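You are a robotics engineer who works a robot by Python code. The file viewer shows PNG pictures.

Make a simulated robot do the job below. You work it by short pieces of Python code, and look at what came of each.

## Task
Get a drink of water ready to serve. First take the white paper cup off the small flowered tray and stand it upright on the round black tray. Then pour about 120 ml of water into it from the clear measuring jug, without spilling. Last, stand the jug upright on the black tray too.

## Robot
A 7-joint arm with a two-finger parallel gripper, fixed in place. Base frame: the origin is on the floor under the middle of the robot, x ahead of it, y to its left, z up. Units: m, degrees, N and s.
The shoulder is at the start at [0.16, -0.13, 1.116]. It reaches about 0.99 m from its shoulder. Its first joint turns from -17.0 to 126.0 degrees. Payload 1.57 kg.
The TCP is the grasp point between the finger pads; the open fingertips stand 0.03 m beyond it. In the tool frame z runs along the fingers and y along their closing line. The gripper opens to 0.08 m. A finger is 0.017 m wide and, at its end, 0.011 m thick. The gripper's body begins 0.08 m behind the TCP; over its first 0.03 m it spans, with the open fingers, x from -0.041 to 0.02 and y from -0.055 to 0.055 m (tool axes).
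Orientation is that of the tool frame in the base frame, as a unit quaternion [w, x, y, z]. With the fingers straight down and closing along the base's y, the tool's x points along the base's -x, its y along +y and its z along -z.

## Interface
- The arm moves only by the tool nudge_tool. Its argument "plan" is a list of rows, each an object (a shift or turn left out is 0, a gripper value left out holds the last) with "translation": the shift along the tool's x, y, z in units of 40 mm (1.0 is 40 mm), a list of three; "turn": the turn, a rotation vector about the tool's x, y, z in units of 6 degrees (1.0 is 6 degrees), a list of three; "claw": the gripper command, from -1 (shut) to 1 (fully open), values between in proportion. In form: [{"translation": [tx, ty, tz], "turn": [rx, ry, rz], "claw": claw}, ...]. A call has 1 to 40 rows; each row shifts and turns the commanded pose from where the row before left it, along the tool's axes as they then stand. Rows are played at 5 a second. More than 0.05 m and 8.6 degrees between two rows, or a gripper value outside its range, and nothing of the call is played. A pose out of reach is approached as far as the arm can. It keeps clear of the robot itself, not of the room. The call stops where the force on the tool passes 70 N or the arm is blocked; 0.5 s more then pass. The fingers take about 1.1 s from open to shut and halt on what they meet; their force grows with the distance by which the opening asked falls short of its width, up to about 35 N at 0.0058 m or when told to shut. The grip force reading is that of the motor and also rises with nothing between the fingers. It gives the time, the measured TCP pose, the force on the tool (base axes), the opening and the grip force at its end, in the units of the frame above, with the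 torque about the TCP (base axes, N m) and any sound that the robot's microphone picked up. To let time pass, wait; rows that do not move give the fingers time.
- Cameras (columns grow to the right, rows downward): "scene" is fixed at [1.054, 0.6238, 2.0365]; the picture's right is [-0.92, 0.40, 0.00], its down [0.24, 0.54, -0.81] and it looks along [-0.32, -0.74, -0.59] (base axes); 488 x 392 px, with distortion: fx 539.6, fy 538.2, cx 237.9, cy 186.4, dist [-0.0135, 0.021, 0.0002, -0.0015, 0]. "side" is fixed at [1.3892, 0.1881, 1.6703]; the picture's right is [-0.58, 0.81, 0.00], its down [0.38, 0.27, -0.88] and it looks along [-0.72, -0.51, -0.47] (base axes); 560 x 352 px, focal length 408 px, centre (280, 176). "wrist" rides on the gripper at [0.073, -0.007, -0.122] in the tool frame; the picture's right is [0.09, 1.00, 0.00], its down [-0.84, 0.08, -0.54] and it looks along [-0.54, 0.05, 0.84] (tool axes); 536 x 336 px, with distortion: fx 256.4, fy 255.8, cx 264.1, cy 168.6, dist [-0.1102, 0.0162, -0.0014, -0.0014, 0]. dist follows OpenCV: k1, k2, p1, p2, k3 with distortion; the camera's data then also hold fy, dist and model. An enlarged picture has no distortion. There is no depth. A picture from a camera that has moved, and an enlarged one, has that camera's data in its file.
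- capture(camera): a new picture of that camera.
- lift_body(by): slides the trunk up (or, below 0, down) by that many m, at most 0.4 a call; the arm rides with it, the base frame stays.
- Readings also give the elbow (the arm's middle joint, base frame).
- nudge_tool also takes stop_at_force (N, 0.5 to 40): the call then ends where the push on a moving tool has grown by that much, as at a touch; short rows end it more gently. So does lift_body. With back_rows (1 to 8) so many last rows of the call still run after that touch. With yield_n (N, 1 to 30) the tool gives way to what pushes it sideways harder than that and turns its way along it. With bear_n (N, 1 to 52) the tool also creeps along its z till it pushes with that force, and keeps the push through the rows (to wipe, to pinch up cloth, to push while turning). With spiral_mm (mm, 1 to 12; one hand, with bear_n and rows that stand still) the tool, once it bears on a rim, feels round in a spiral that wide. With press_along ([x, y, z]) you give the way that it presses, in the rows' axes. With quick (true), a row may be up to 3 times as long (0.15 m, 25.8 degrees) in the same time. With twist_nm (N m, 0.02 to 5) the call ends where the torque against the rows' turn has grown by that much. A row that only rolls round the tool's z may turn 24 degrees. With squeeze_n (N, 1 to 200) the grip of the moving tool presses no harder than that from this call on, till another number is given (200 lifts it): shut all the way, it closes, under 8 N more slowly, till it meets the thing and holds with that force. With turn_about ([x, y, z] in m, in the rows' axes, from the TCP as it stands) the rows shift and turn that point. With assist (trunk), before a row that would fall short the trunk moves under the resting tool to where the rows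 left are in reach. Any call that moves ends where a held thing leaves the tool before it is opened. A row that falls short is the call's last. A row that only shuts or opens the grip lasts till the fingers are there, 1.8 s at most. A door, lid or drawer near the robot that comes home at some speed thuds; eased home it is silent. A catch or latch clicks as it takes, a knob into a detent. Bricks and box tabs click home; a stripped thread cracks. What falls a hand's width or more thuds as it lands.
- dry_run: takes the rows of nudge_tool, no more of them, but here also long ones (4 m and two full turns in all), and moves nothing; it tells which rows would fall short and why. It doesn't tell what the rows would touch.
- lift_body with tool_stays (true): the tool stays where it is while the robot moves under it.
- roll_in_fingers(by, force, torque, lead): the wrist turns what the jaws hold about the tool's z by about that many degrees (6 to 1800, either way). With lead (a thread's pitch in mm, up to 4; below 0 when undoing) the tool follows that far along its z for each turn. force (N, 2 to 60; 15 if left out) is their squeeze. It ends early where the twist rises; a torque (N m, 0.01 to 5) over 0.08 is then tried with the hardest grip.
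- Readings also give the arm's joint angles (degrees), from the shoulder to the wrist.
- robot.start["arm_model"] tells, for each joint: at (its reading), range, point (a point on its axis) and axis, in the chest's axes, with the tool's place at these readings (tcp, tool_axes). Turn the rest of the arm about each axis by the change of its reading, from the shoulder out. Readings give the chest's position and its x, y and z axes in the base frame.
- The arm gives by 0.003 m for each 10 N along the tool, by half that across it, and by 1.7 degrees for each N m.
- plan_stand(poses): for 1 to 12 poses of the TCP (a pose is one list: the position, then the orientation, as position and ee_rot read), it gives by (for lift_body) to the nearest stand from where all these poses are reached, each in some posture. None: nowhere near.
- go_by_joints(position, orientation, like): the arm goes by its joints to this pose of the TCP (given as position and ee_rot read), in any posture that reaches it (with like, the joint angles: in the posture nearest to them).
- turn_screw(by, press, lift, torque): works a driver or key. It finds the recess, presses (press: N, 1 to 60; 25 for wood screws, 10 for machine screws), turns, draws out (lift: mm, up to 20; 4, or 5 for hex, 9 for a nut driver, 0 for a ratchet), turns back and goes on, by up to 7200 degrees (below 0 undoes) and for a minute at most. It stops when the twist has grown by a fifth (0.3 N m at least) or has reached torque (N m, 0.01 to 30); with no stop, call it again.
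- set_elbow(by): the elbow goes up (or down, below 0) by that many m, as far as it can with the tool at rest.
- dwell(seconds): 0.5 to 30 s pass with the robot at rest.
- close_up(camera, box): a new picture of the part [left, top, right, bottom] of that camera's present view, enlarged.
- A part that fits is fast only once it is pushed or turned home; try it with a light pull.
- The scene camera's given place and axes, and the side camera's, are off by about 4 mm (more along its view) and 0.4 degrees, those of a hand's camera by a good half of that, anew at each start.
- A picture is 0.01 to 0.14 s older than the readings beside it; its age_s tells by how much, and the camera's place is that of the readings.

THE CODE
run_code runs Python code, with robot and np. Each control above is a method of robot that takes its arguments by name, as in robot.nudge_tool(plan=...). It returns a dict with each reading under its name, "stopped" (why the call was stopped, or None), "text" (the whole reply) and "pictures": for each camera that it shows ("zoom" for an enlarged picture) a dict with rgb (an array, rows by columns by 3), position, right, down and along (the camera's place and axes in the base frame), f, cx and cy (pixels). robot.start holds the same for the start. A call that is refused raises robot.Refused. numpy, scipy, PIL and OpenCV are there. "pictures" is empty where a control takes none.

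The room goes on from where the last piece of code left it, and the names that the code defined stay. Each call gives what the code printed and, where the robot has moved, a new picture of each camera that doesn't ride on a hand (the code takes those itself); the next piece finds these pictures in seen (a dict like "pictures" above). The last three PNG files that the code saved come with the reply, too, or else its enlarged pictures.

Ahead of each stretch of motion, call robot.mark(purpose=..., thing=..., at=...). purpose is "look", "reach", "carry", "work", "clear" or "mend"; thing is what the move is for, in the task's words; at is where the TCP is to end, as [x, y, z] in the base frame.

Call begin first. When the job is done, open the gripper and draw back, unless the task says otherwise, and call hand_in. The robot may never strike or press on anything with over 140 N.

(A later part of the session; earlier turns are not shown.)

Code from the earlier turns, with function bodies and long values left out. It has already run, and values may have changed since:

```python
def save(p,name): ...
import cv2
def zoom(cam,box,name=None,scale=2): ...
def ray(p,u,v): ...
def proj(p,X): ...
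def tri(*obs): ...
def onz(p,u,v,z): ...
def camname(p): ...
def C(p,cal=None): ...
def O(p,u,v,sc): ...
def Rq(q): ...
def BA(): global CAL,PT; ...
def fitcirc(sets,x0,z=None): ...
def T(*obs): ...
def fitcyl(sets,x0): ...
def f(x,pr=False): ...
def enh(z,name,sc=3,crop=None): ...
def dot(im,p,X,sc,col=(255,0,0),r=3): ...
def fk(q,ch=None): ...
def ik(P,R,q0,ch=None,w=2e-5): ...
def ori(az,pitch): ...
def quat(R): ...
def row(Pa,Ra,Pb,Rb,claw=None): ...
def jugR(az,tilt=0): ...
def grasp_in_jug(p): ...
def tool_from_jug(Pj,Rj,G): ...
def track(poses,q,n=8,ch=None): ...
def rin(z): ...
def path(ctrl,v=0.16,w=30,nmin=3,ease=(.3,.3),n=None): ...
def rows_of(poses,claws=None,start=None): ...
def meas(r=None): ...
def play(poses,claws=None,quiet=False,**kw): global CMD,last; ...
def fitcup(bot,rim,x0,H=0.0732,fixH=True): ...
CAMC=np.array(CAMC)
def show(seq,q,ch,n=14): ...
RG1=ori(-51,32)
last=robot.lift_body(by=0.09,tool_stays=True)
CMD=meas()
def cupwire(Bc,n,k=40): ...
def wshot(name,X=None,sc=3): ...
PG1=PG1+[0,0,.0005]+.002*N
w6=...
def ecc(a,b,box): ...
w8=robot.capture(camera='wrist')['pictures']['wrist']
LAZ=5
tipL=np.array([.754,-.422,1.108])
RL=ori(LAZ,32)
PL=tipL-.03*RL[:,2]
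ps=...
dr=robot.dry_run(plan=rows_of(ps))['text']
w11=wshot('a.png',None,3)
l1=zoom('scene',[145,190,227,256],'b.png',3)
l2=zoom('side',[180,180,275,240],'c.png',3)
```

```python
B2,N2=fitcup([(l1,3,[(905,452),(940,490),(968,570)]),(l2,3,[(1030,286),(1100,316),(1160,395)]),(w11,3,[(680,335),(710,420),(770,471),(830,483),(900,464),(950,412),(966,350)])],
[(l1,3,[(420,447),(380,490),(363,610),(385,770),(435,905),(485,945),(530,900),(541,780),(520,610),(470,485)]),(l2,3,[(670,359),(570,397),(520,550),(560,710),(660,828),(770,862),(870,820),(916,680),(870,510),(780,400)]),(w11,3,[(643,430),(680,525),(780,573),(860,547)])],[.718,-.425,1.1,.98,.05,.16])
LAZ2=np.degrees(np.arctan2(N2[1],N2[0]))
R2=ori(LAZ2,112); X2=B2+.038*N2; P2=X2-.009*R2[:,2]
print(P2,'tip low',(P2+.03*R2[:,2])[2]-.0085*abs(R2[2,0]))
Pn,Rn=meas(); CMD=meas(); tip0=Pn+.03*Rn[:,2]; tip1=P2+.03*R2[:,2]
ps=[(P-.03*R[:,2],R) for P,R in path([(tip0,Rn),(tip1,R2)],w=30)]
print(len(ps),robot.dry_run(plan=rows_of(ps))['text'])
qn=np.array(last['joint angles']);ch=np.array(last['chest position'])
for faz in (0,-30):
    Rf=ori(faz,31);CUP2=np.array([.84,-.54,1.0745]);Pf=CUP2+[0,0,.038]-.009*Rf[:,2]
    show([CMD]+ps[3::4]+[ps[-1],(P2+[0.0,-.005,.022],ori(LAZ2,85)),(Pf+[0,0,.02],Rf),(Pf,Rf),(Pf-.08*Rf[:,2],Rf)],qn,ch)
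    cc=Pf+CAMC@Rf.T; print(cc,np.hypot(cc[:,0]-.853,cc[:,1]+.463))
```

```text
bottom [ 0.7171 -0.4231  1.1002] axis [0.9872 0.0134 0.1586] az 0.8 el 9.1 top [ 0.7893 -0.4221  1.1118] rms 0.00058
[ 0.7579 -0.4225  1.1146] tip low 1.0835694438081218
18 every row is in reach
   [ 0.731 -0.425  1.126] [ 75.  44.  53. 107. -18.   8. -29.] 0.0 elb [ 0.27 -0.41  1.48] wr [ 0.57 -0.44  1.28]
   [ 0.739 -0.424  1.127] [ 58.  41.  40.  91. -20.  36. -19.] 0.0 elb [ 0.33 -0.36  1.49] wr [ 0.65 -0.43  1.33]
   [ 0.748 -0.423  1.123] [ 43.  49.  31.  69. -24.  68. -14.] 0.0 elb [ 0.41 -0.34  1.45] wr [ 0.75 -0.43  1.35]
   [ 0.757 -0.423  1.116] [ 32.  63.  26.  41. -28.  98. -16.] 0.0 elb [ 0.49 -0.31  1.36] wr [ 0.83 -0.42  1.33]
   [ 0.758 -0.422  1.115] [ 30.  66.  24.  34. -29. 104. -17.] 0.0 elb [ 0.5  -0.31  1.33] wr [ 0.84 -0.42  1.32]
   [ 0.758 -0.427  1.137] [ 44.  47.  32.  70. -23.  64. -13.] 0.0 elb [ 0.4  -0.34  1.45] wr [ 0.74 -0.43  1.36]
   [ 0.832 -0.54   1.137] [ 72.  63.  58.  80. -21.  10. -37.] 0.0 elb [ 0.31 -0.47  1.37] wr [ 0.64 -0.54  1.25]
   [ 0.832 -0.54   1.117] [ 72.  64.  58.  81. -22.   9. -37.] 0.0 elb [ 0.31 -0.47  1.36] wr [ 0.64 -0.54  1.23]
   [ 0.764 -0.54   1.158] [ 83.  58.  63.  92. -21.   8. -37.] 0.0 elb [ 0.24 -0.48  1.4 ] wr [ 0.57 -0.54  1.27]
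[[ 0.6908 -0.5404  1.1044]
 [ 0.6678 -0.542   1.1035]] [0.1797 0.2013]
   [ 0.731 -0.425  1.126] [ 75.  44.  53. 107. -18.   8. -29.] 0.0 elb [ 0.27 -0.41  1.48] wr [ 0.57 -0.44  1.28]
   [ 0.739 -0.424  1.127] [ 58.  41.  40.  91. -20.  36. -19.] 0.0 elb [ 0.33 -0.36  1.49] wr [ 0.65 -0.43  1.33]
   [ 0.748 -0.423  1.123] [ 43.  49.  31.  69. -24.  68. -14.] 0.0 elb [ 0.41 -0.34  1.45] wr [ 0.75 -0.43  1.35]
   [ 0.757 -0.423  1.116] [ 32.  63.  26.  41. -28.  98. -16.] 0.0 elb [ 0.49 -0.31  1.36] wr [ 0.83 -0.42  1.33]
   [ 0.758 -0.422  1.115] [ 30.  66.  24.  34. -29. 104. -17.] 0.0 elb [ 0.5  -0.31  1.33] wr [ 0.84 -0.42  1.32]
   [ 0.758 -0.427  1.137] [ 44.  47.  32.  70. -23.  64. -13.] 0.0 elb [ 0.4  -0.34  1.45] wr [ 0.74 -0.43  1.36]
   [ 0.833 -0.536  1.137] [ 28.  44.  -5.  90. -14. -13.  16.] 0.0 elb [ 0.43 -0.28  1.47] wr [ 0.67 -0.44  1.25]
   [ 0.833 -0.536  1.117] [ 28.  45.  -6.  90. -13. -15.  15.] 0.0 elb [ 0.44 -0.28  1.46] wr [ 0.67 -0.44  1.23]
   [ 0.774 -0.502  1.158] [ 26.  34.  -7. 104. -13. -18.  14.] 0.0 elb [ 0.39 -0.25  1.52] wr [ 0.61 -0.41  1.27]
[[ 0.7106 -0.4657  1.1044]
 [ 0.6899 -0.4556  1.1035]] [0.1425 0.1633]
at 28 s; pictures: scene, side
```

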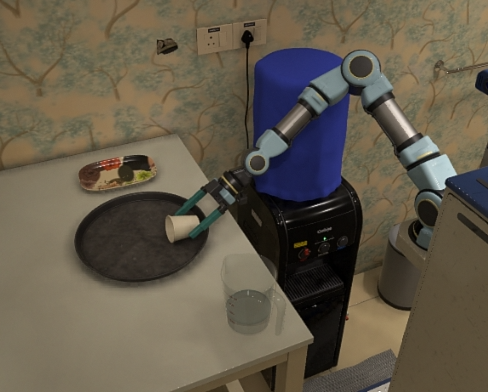

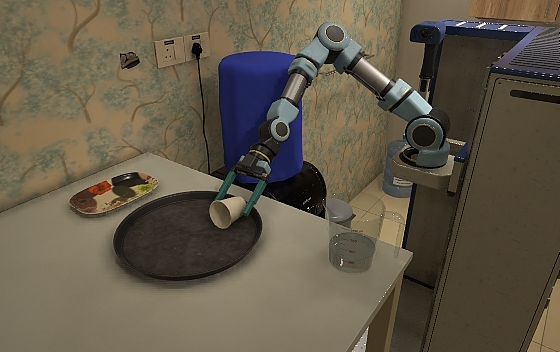

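```python
R2=ori(1.5,114); X2=B2+.038*N2; P2=X2-.010*R2[:,2]; tip1=P2+.03*R2[:,2]
ps=[(P-.03*R[:,2],R) for P,R in path([(tip0,Rn),(tip1,R2)],w=32)]
dr=robot.dry_run(plan=rows_of(ps))['text']; print(len(ps),dr)
if dr.startswith('every'):
    robot.mark(purpose='mend',thing='white paper cup',at=[float(v) for v in P2])
    r=play(ps)
w12=wshot('a.png',cupwire(B2,N2),3)
l1=zoom('scene',[145,190,227,256],'b.png',2)
l2=zoom('side',[180,180,275,240],'c.png',2)
```

```text
17 every row is in reach
time: 32.0
position: [0.7576, -0.4238, 1.1169]
ee_rot: [-0.206, -0.014, 0.978, 0.0]
force: [0.2, -0.7, 0.0]
wrist_torque: [-0.01, -0.03, -0.02]
grip_width: 0.0797
grasp_force: 0.0
joint angles: [27.7, 68.9, 21.2, 27.8, -27.7, 107.5, -20.4]
elbow: [0.5098, -0.2969, 1.3155]
joints allow a turn about the tool's z of: [200.0, -150.0]
trunk travel left (down, up): [-0.781, 0.009]
chest position: [0.1614, 0.0006, 1.2064]
chest axes: [[1.0, 0.0001, -0.0007], [-0.0001, 1.0, 0.0002], [0.0007, -0.0002, 1.0]]
err mm [-1.  -1.4  1.5] deg [ 0.34 -0.21  0.07]
at 32 s; pictures: scene, side, a.png, b.png, c.png
```

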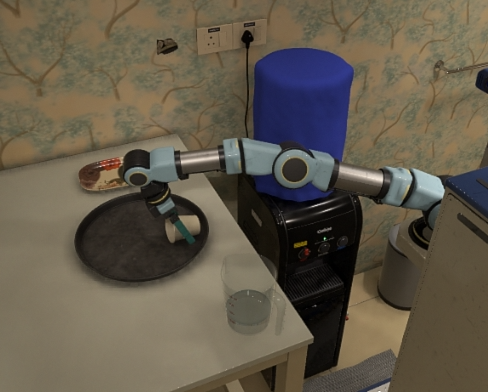

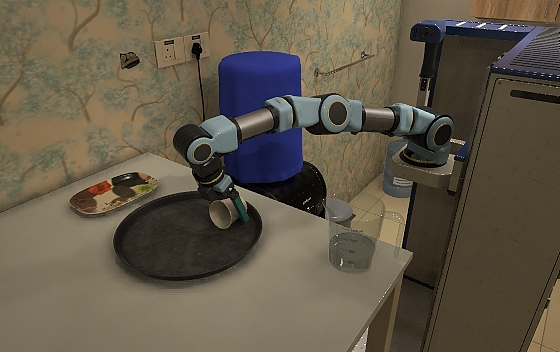

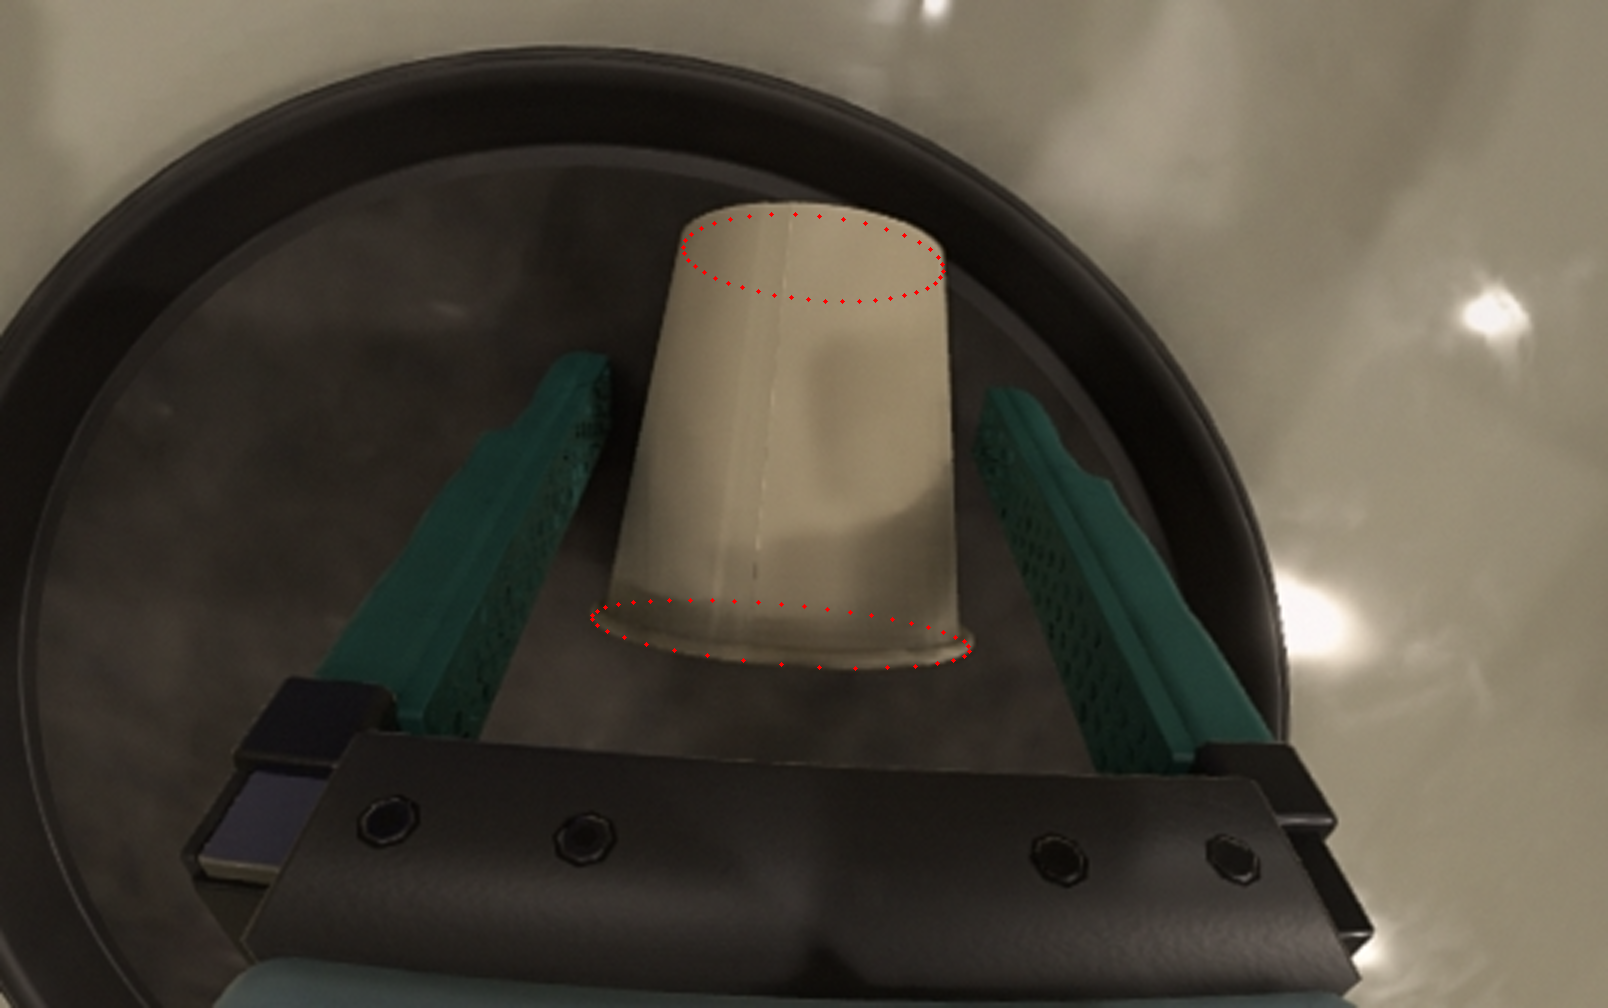

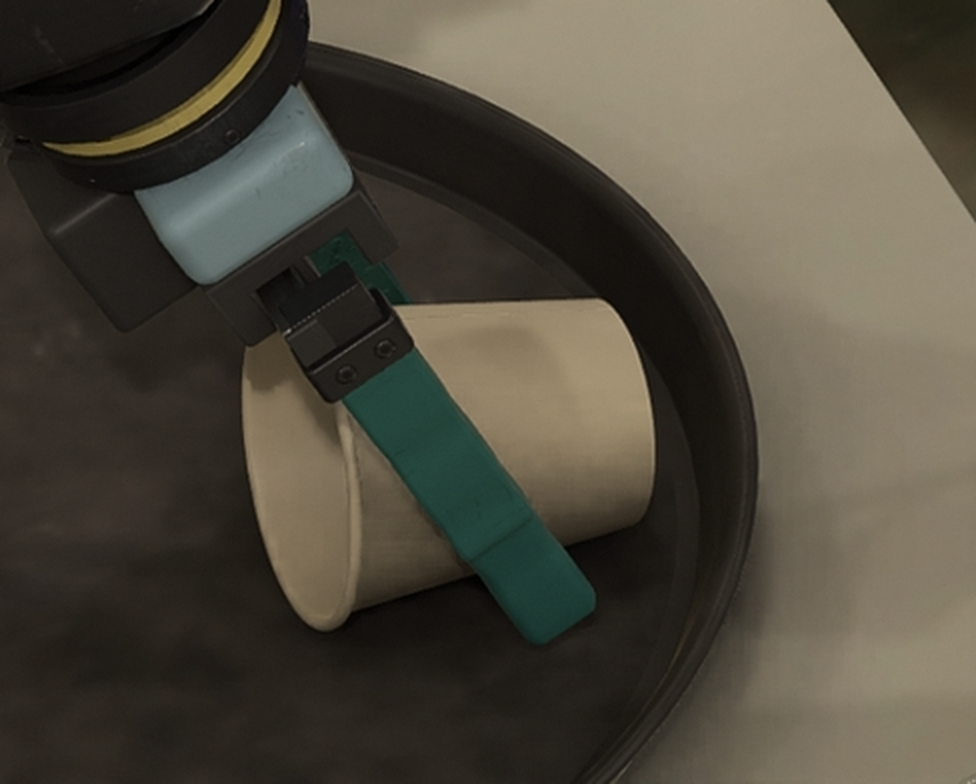

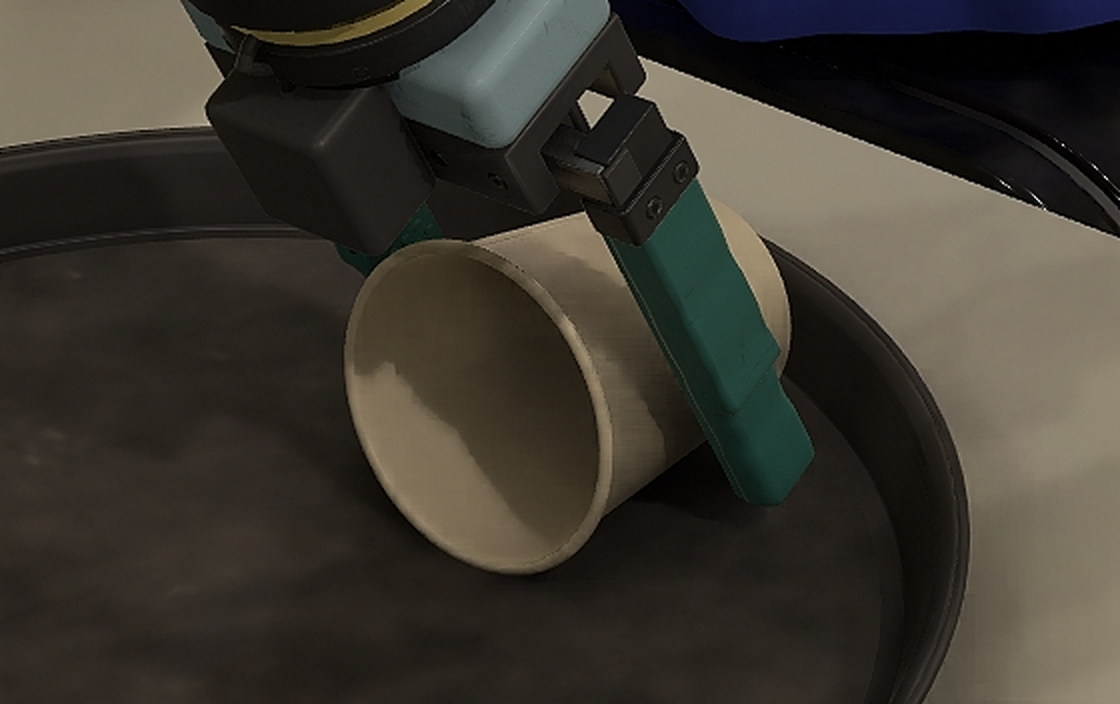

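```python
robot.mark(purpose='mend',thing='white paper cup',at=[float(v) for v in P2])
r=play([CMD],[0.45],squeeze_n=4)
w13=wshot('a.png',cupwire(B2-.0015*N2,N2),3)
l2=zoom('side',[180,180,275,240],'c.png',2)
```

```text
time: 33.7
position: [0.7574, -0.4233, 1.1169]
ee_rot: [-0.208, -0.015, 0.978, 0.0]
force: [1.0, -0.1, 1.9]
mean force: [0.26, -0.01, 0.06]
wrist_torque: [-0.03, -0.03, 0.0]
grip_width: 0.0606
grasp_force: 2.8
joint angles: [27.6, 69.0, 21.2, 27.7, -27.7, 107.6, -20.4]
elbow: [0.5115, -0.2985, 1.3162]
joints allow a turn about the tool's z of: [200.0, -150.0]
trunk travel left (down, up): [-0.781, 0.009]
chest position: [0.1614, 0.0006, 1.2064]
chest axes: [[1.0, 0.0, -0.0007], [0.0, 1.0, 0.0002], [0.0007, -0.0002, 1.0]]
err mm [-1.2 -0.9  1.5] deg [0.36 0.02 0.18]
at 34 s; pictures: scene, side, a.png, c.png
```

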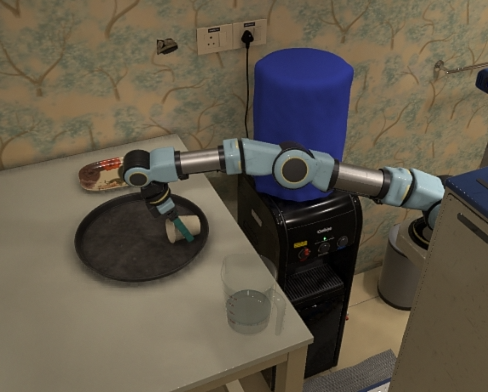

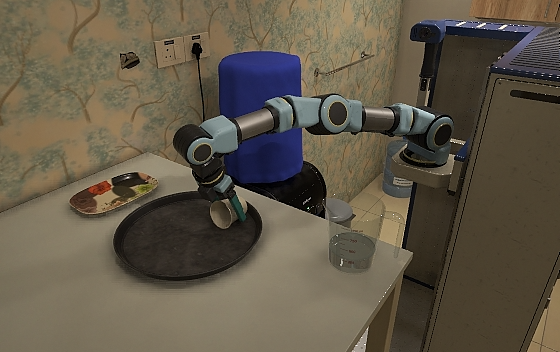

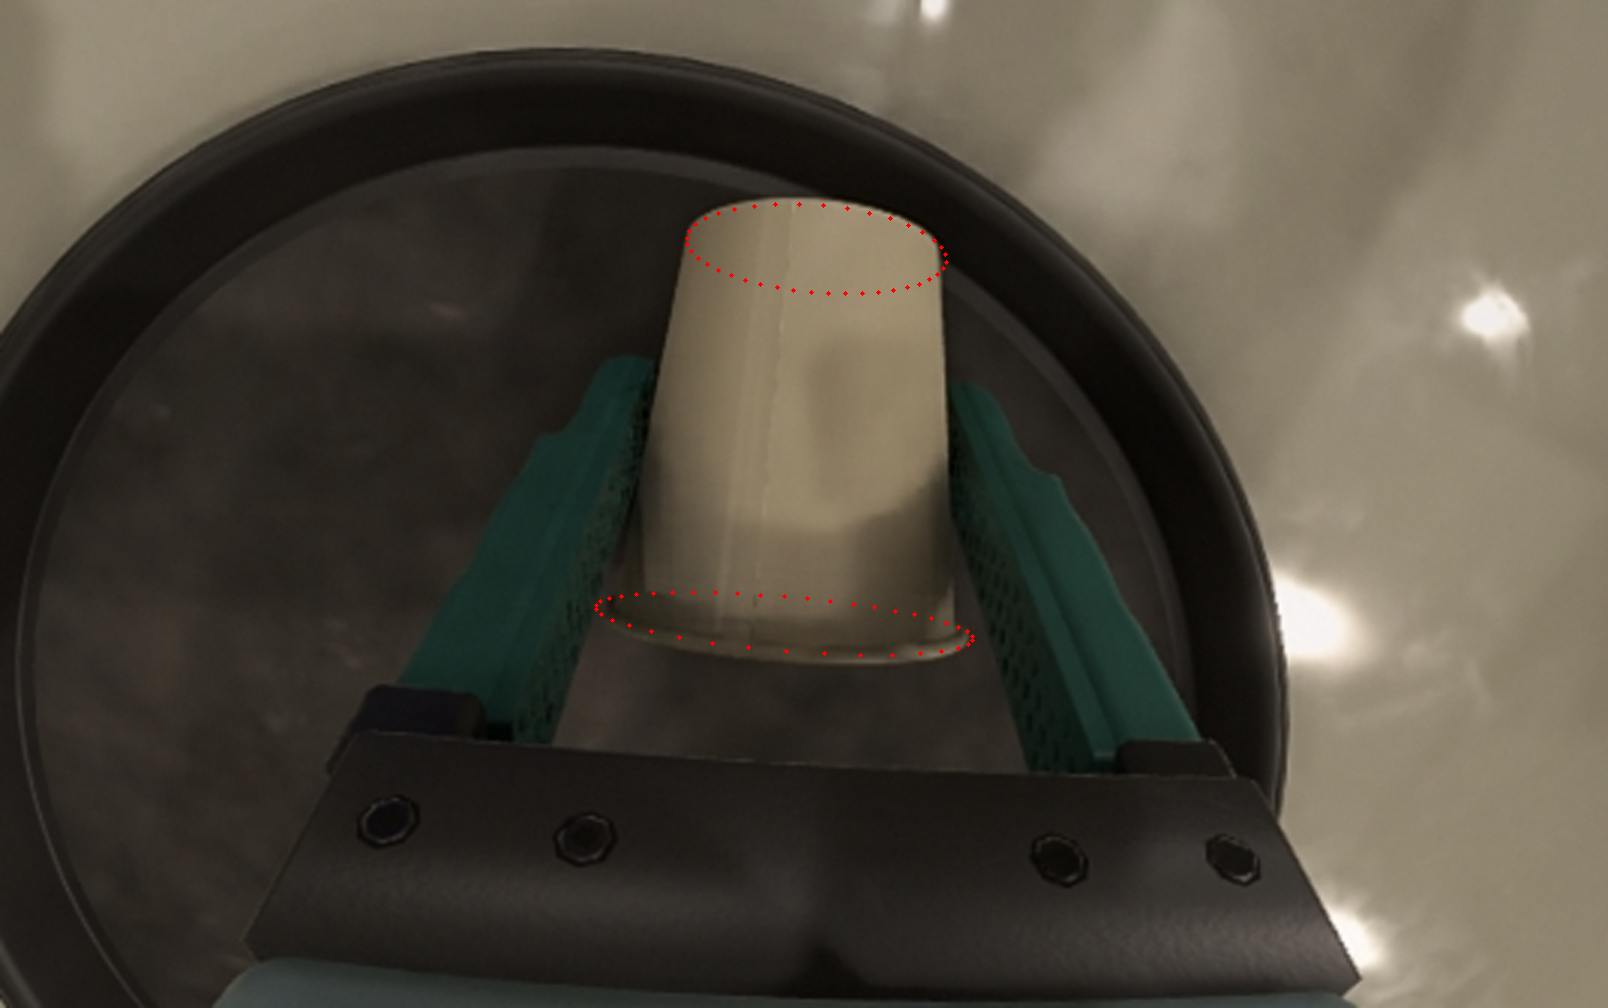

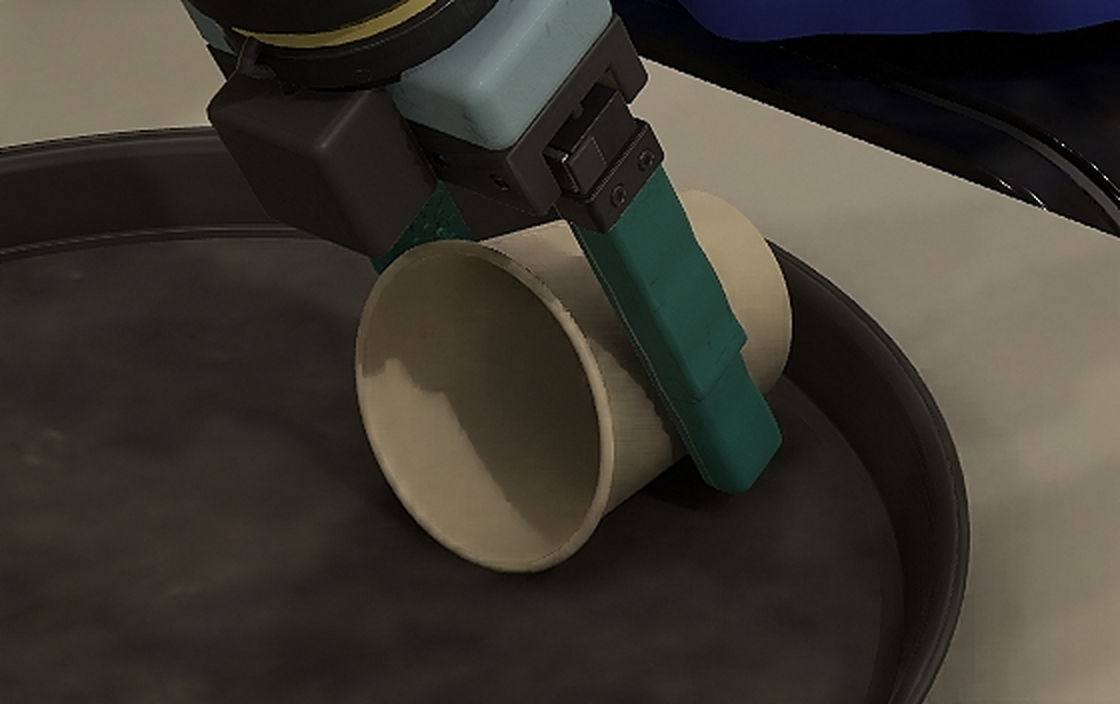

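```python
Pn,Rn=meas(); CMD=meas()
Bt=Rn.T@(B2-.002*N2-Pn); Nt=Rn.T@N2; print(Bt,Nt); Bt[1]=0; Nt[1]*=0.5; Nt/=np.linalg.norm(Nt)
pf=np.degrees(np.arctan2(-Nt[2],-Nt[0])); print('final pitch',pf)
Rf=ori(-8,pf); CUP2=np.array([.835,-.54,1.0745]); Pf=CUP2-Rf@Bt
ps=path([CMD,(Pn+[.002,-.004,.026],ori(1,98)),(Pf+[-.012,.018,.02],ori(-7,pf+8)),(Pf+[0,0,.006],Rf)],v=.08,w=32)
for P,R in ps: print(P.round(3),round(cupwire(P+R@Bt,R@Nt)[:,2].min()-1.0745,4),end=' | ')
dr=robot.dry_run(plan=rows_of(ps))['text']; print(len(ps),dr)
if dr.startswith('every'):
    robot.mark(purpose='mend',thing='white paper cup',at=[float(v) for v in Pf])
    r=play(ps)
Pn,Rn=meas()
w14=wshot('a.png',cupwire(Pn+Rn@Bt,Rn@Nt),3)
l1=zoom('scene',[100,165,182,231],'b.png',3)
l2=zoom('side',[125,175,220,235],'c.png',3)
```

```text
[0.0317 0.0014 0.0328] [-0.8372 -0.0146 -0.5467]
final pitch 33.14301583476815
[ 0.758 -0.424  1.118] 0.0006 | [ 0.758 -0.425  1.122] 0.0028 | [ 0.76  -0.427  1.127] 0.0053 | [ 0.762 -0.432  1.132] 0.0074 | [ 0.766 -0.438  1.136] 0.0087 | [ 0.77  -0.446  1.139] 0.0092 | [ 0.775 -0.454  1.14 ] 0.0095 | [ 0.78  -0.463  1.141] 0.0094 | [ 0.786 -0.473  1.141] 0.0092 | [ 0.791 -0.483  1.14 ] 0.0092 | [ 0.797 -0.493  1.139] 0.0095 | [ 0.804 -0.504  1.138] 0.0098 | [ 0.81  -0.514  1.136] 0.01 | [ 0.816 -0.524  1.133] 0.0096 | [ 0.821 -0.532  1.129] 0.0083 | [ 0.824 -0.537  1.126] 0.0067 | [ 0.825 -0.539  1.125] 0.0058 | 17 every row is in reach
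time: 37.6
position: [0.8248, -0.5394, 1.1237]
ee_rot: [0.475, 0.063, 0.877, -0.036]
force: [-0.4, 0.0, 0.2]
wrist_torque: [0.02, 0.03, 0.02]
grip_width: 0.0582
grasp_force: 1.2
joint angles: [65.9, 55.5, 45.7, 85.0, -19.1, 1.6, -25.4]
elbow: [0.3241, -0.4366, 1.4111]
joints allow a turn about the tool's z of: [290.0, -200.0]
trunk travel left (down, up): [-0.781, 0.009]
chest position: [0.1614, 0.0002, 1.2061]
chest axes: [[1.0, -0.0001, -0.0005], [0.0001, 1.0, 0.0005], [0.0005, -0.0005, 1.0]]
err mm [-0.2 -0.8 -1.3] deg [-0.19 -0.01 -0.32]
at 38 s; pictures: scene, side, a.png, b.png, c.png
```

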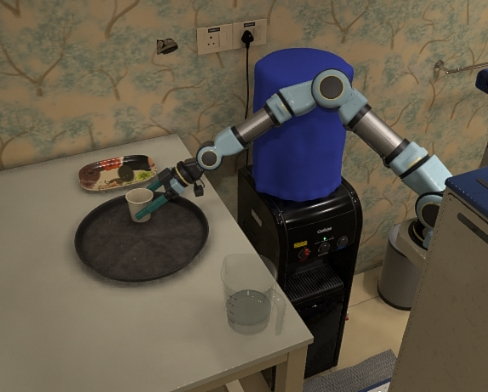

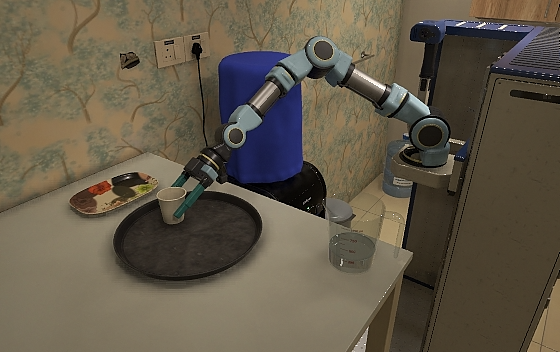

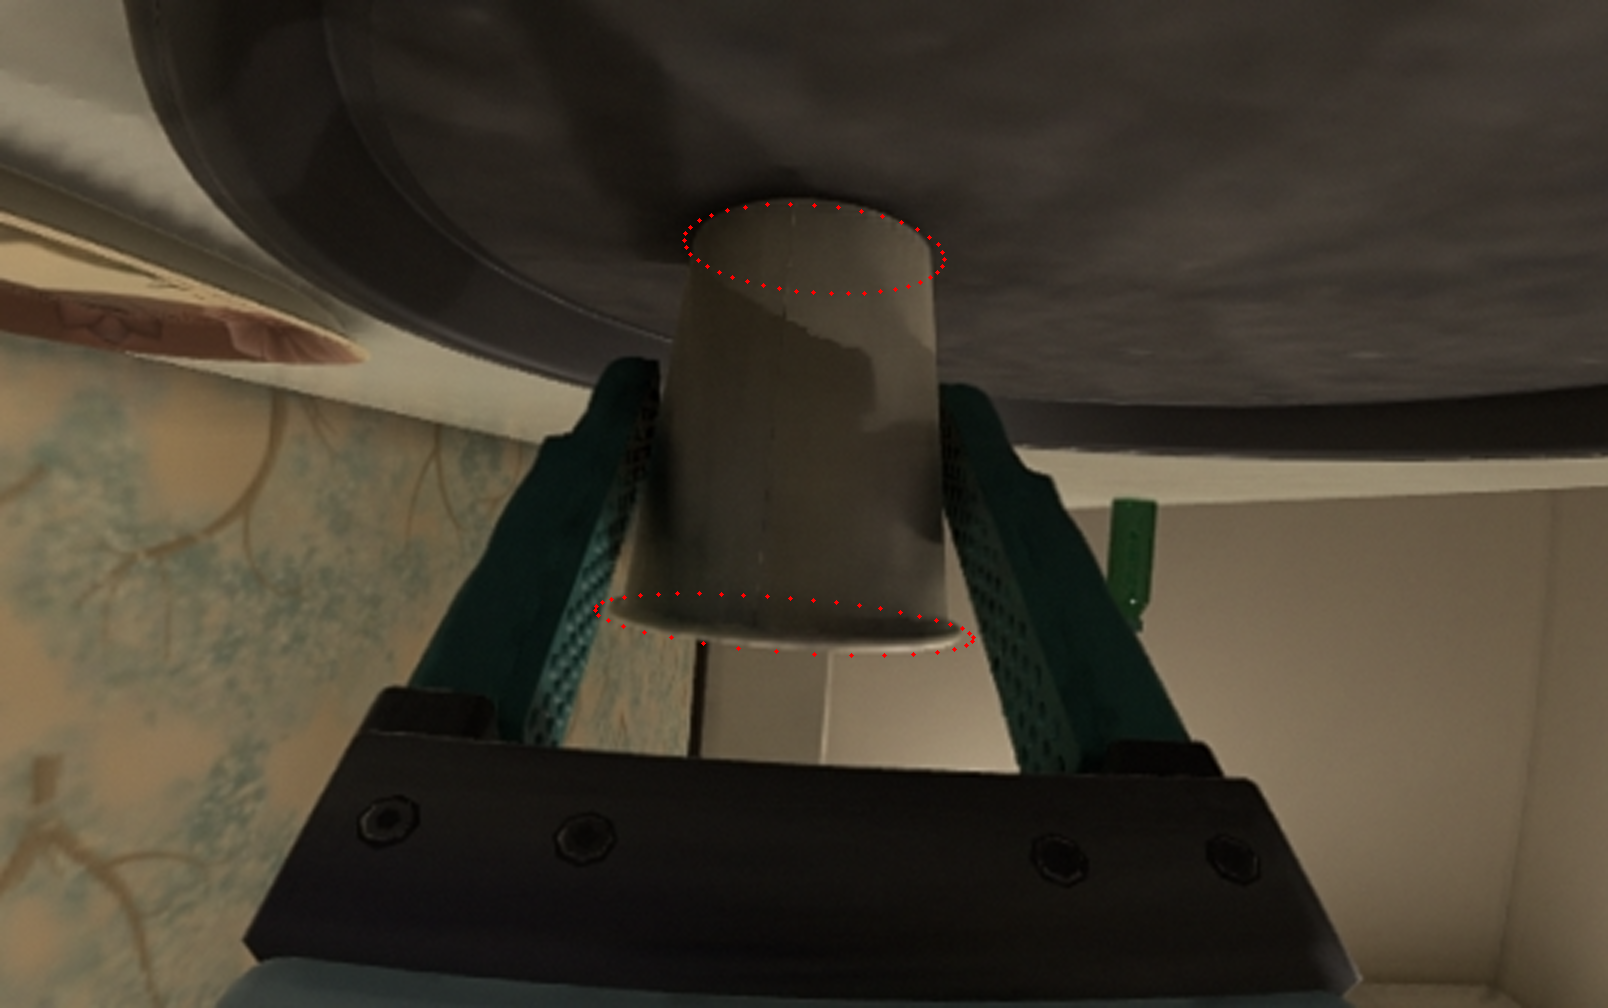

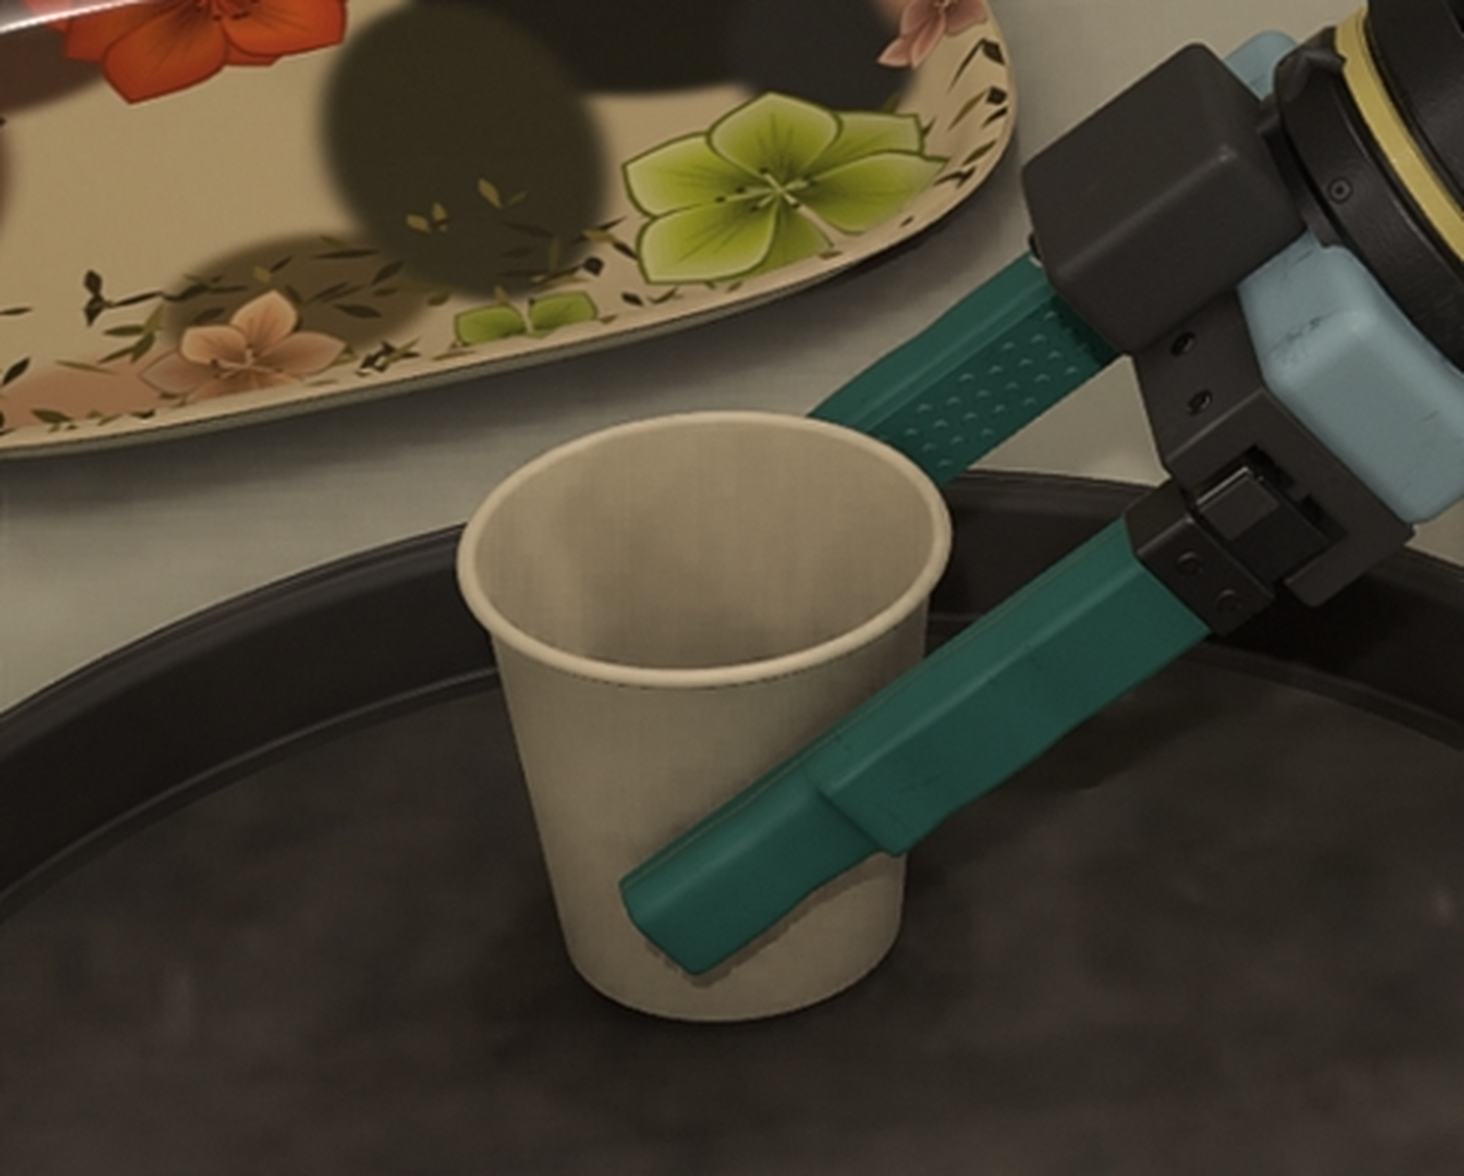

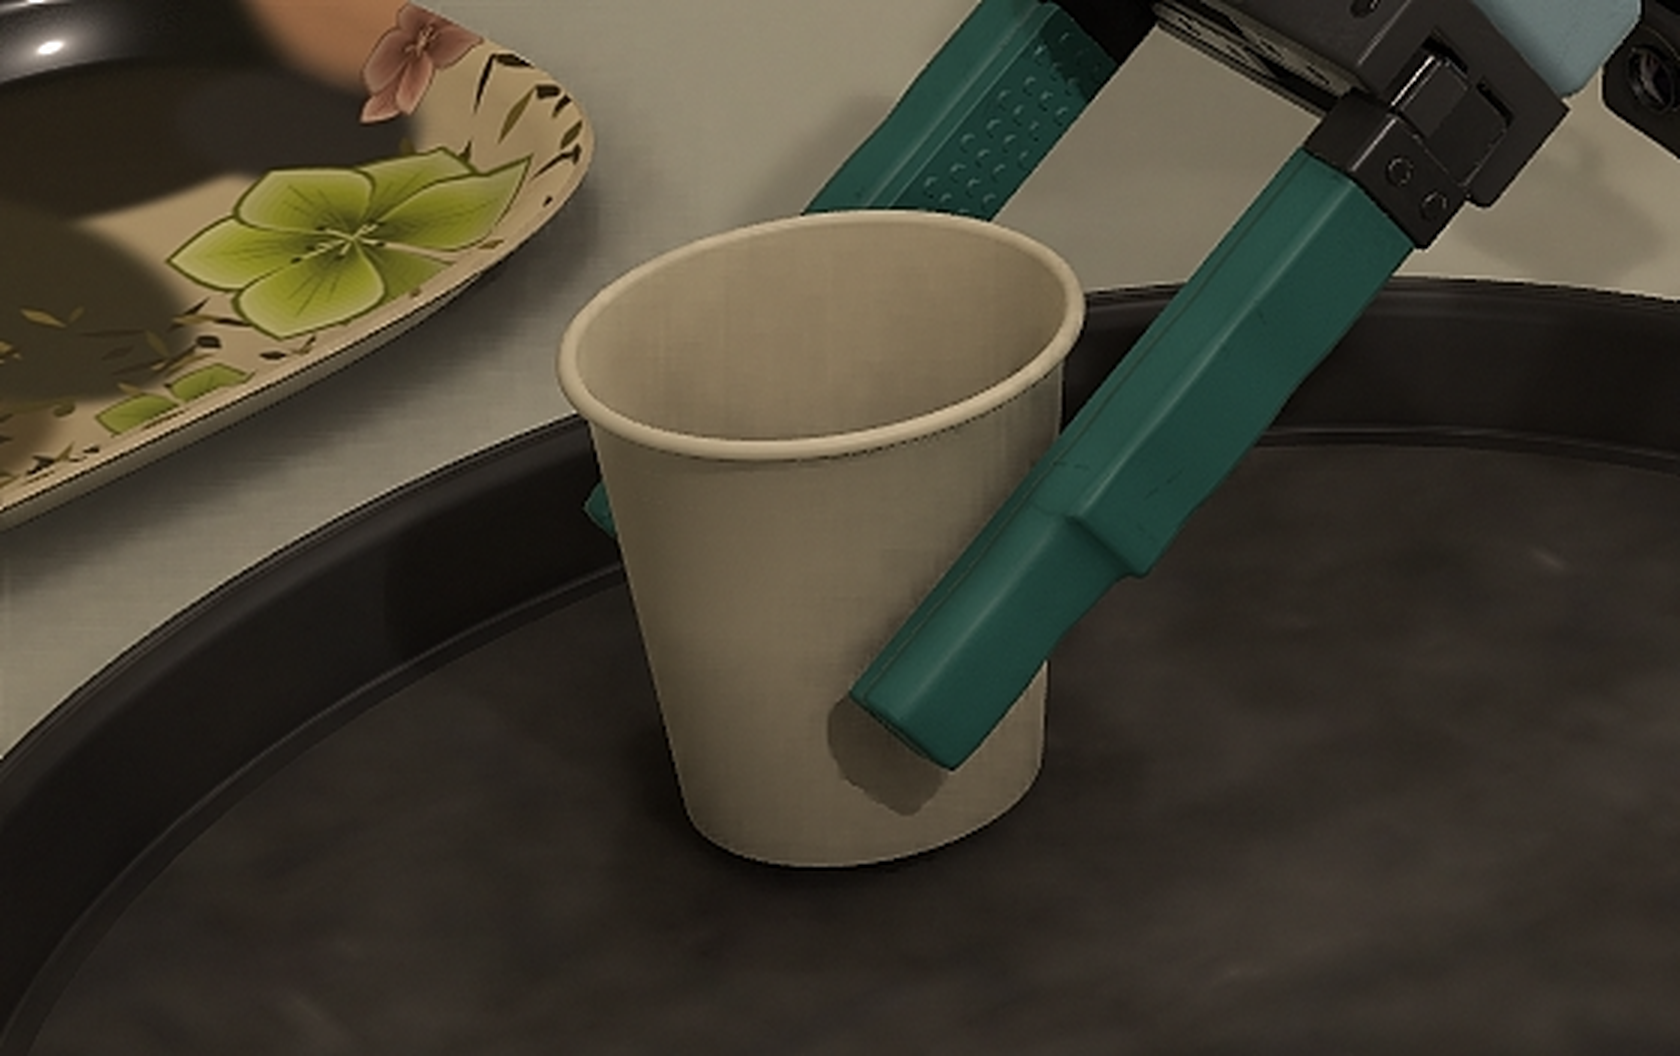

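```python
B3,N3=fitcup([(l1,3,[(580,972),(640,1010),(720,1022),(820,1003),(890,948)]),(l2,3,[(700,835),(750,860),(830,867),(940,843),(1025,793)]),(w14,3,[(710,218),(790,198),(870,209),(920,238)])],
[(l1,3,[(457,570),(500,485),(600,429),(740,410),(870,435),(951,530),(910,612),(810,670),(670,688),(520,645)]),(l2,3,[(557,370),(610,287),(740,229),(890,210),(1020,234),(1085,305),(1040,380),(920,440),(770,461),(620,434)])],[.835,-.54,1.079,0.01,0.01,1],H=.0742)
dz=float(np.clip(B3[2]-1.0745,.003,.005)); print(dz)
CMD=meas(); Pd=CMD[0]-[0,0,dz]
if N3[2]>.997:
    robot.mark(purpose='carry',thing='white paper cup',at=[float(v) for v in Pd])
    r=play([(CMD[0]-[0,0,dz*.6],CMD[1]),(Pd,CMD[1]),(Pd,CMD[1]),(Pd,CMD[1])],[.45,.45,.45,1])
w15=wshot('a.png',None,2)
l2=zoom('side',[125,175,220,235],'c.png',2)
```

```text
bottom [ 0.8381 -0.5414  1.0781] axis [-0.0575 -0.0176  0.9982] az -163.0 el 86.6 top [ 0.8338 -0.5427  1.1521] rms 0.00103
0.0035571544216275175
time: 38.9
position: [0.826, -0.5387, 1.1202]
ee_rot: [0.475, 0.062, 0.877, -0.035]
force: [-0.1, -0.3, 0.6]
mean force: [0.23, 0.01, 0.31]
wrist_torque: [-0.03, 0.03, -0.03]
grip_width: 0.0799
grasp_force: 0.0
joint angles: [65.8, 55.7, 45.5, 85.3, -19.1, 1.2, -25.4]
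elbow: [0.3269, -0.4362, 1.4094]
joints allow a turn about the tool's z of: [290.0, -290.0]
trunk travel left (down, up): [-0.781, 0.009]
chest position: [0.1614, 0.0003, 1.2061]
chest axes: [[1.0, 0.0, -0.0005], [0.0, 1.0, 0.0004], [0.0005, -0.0004, 1.0]]
err mm [1.2 0.7 0.1] deg [ 0.05 -0.    0.15]
at 39 s; pictures: scene, side, a.png, c.png
```

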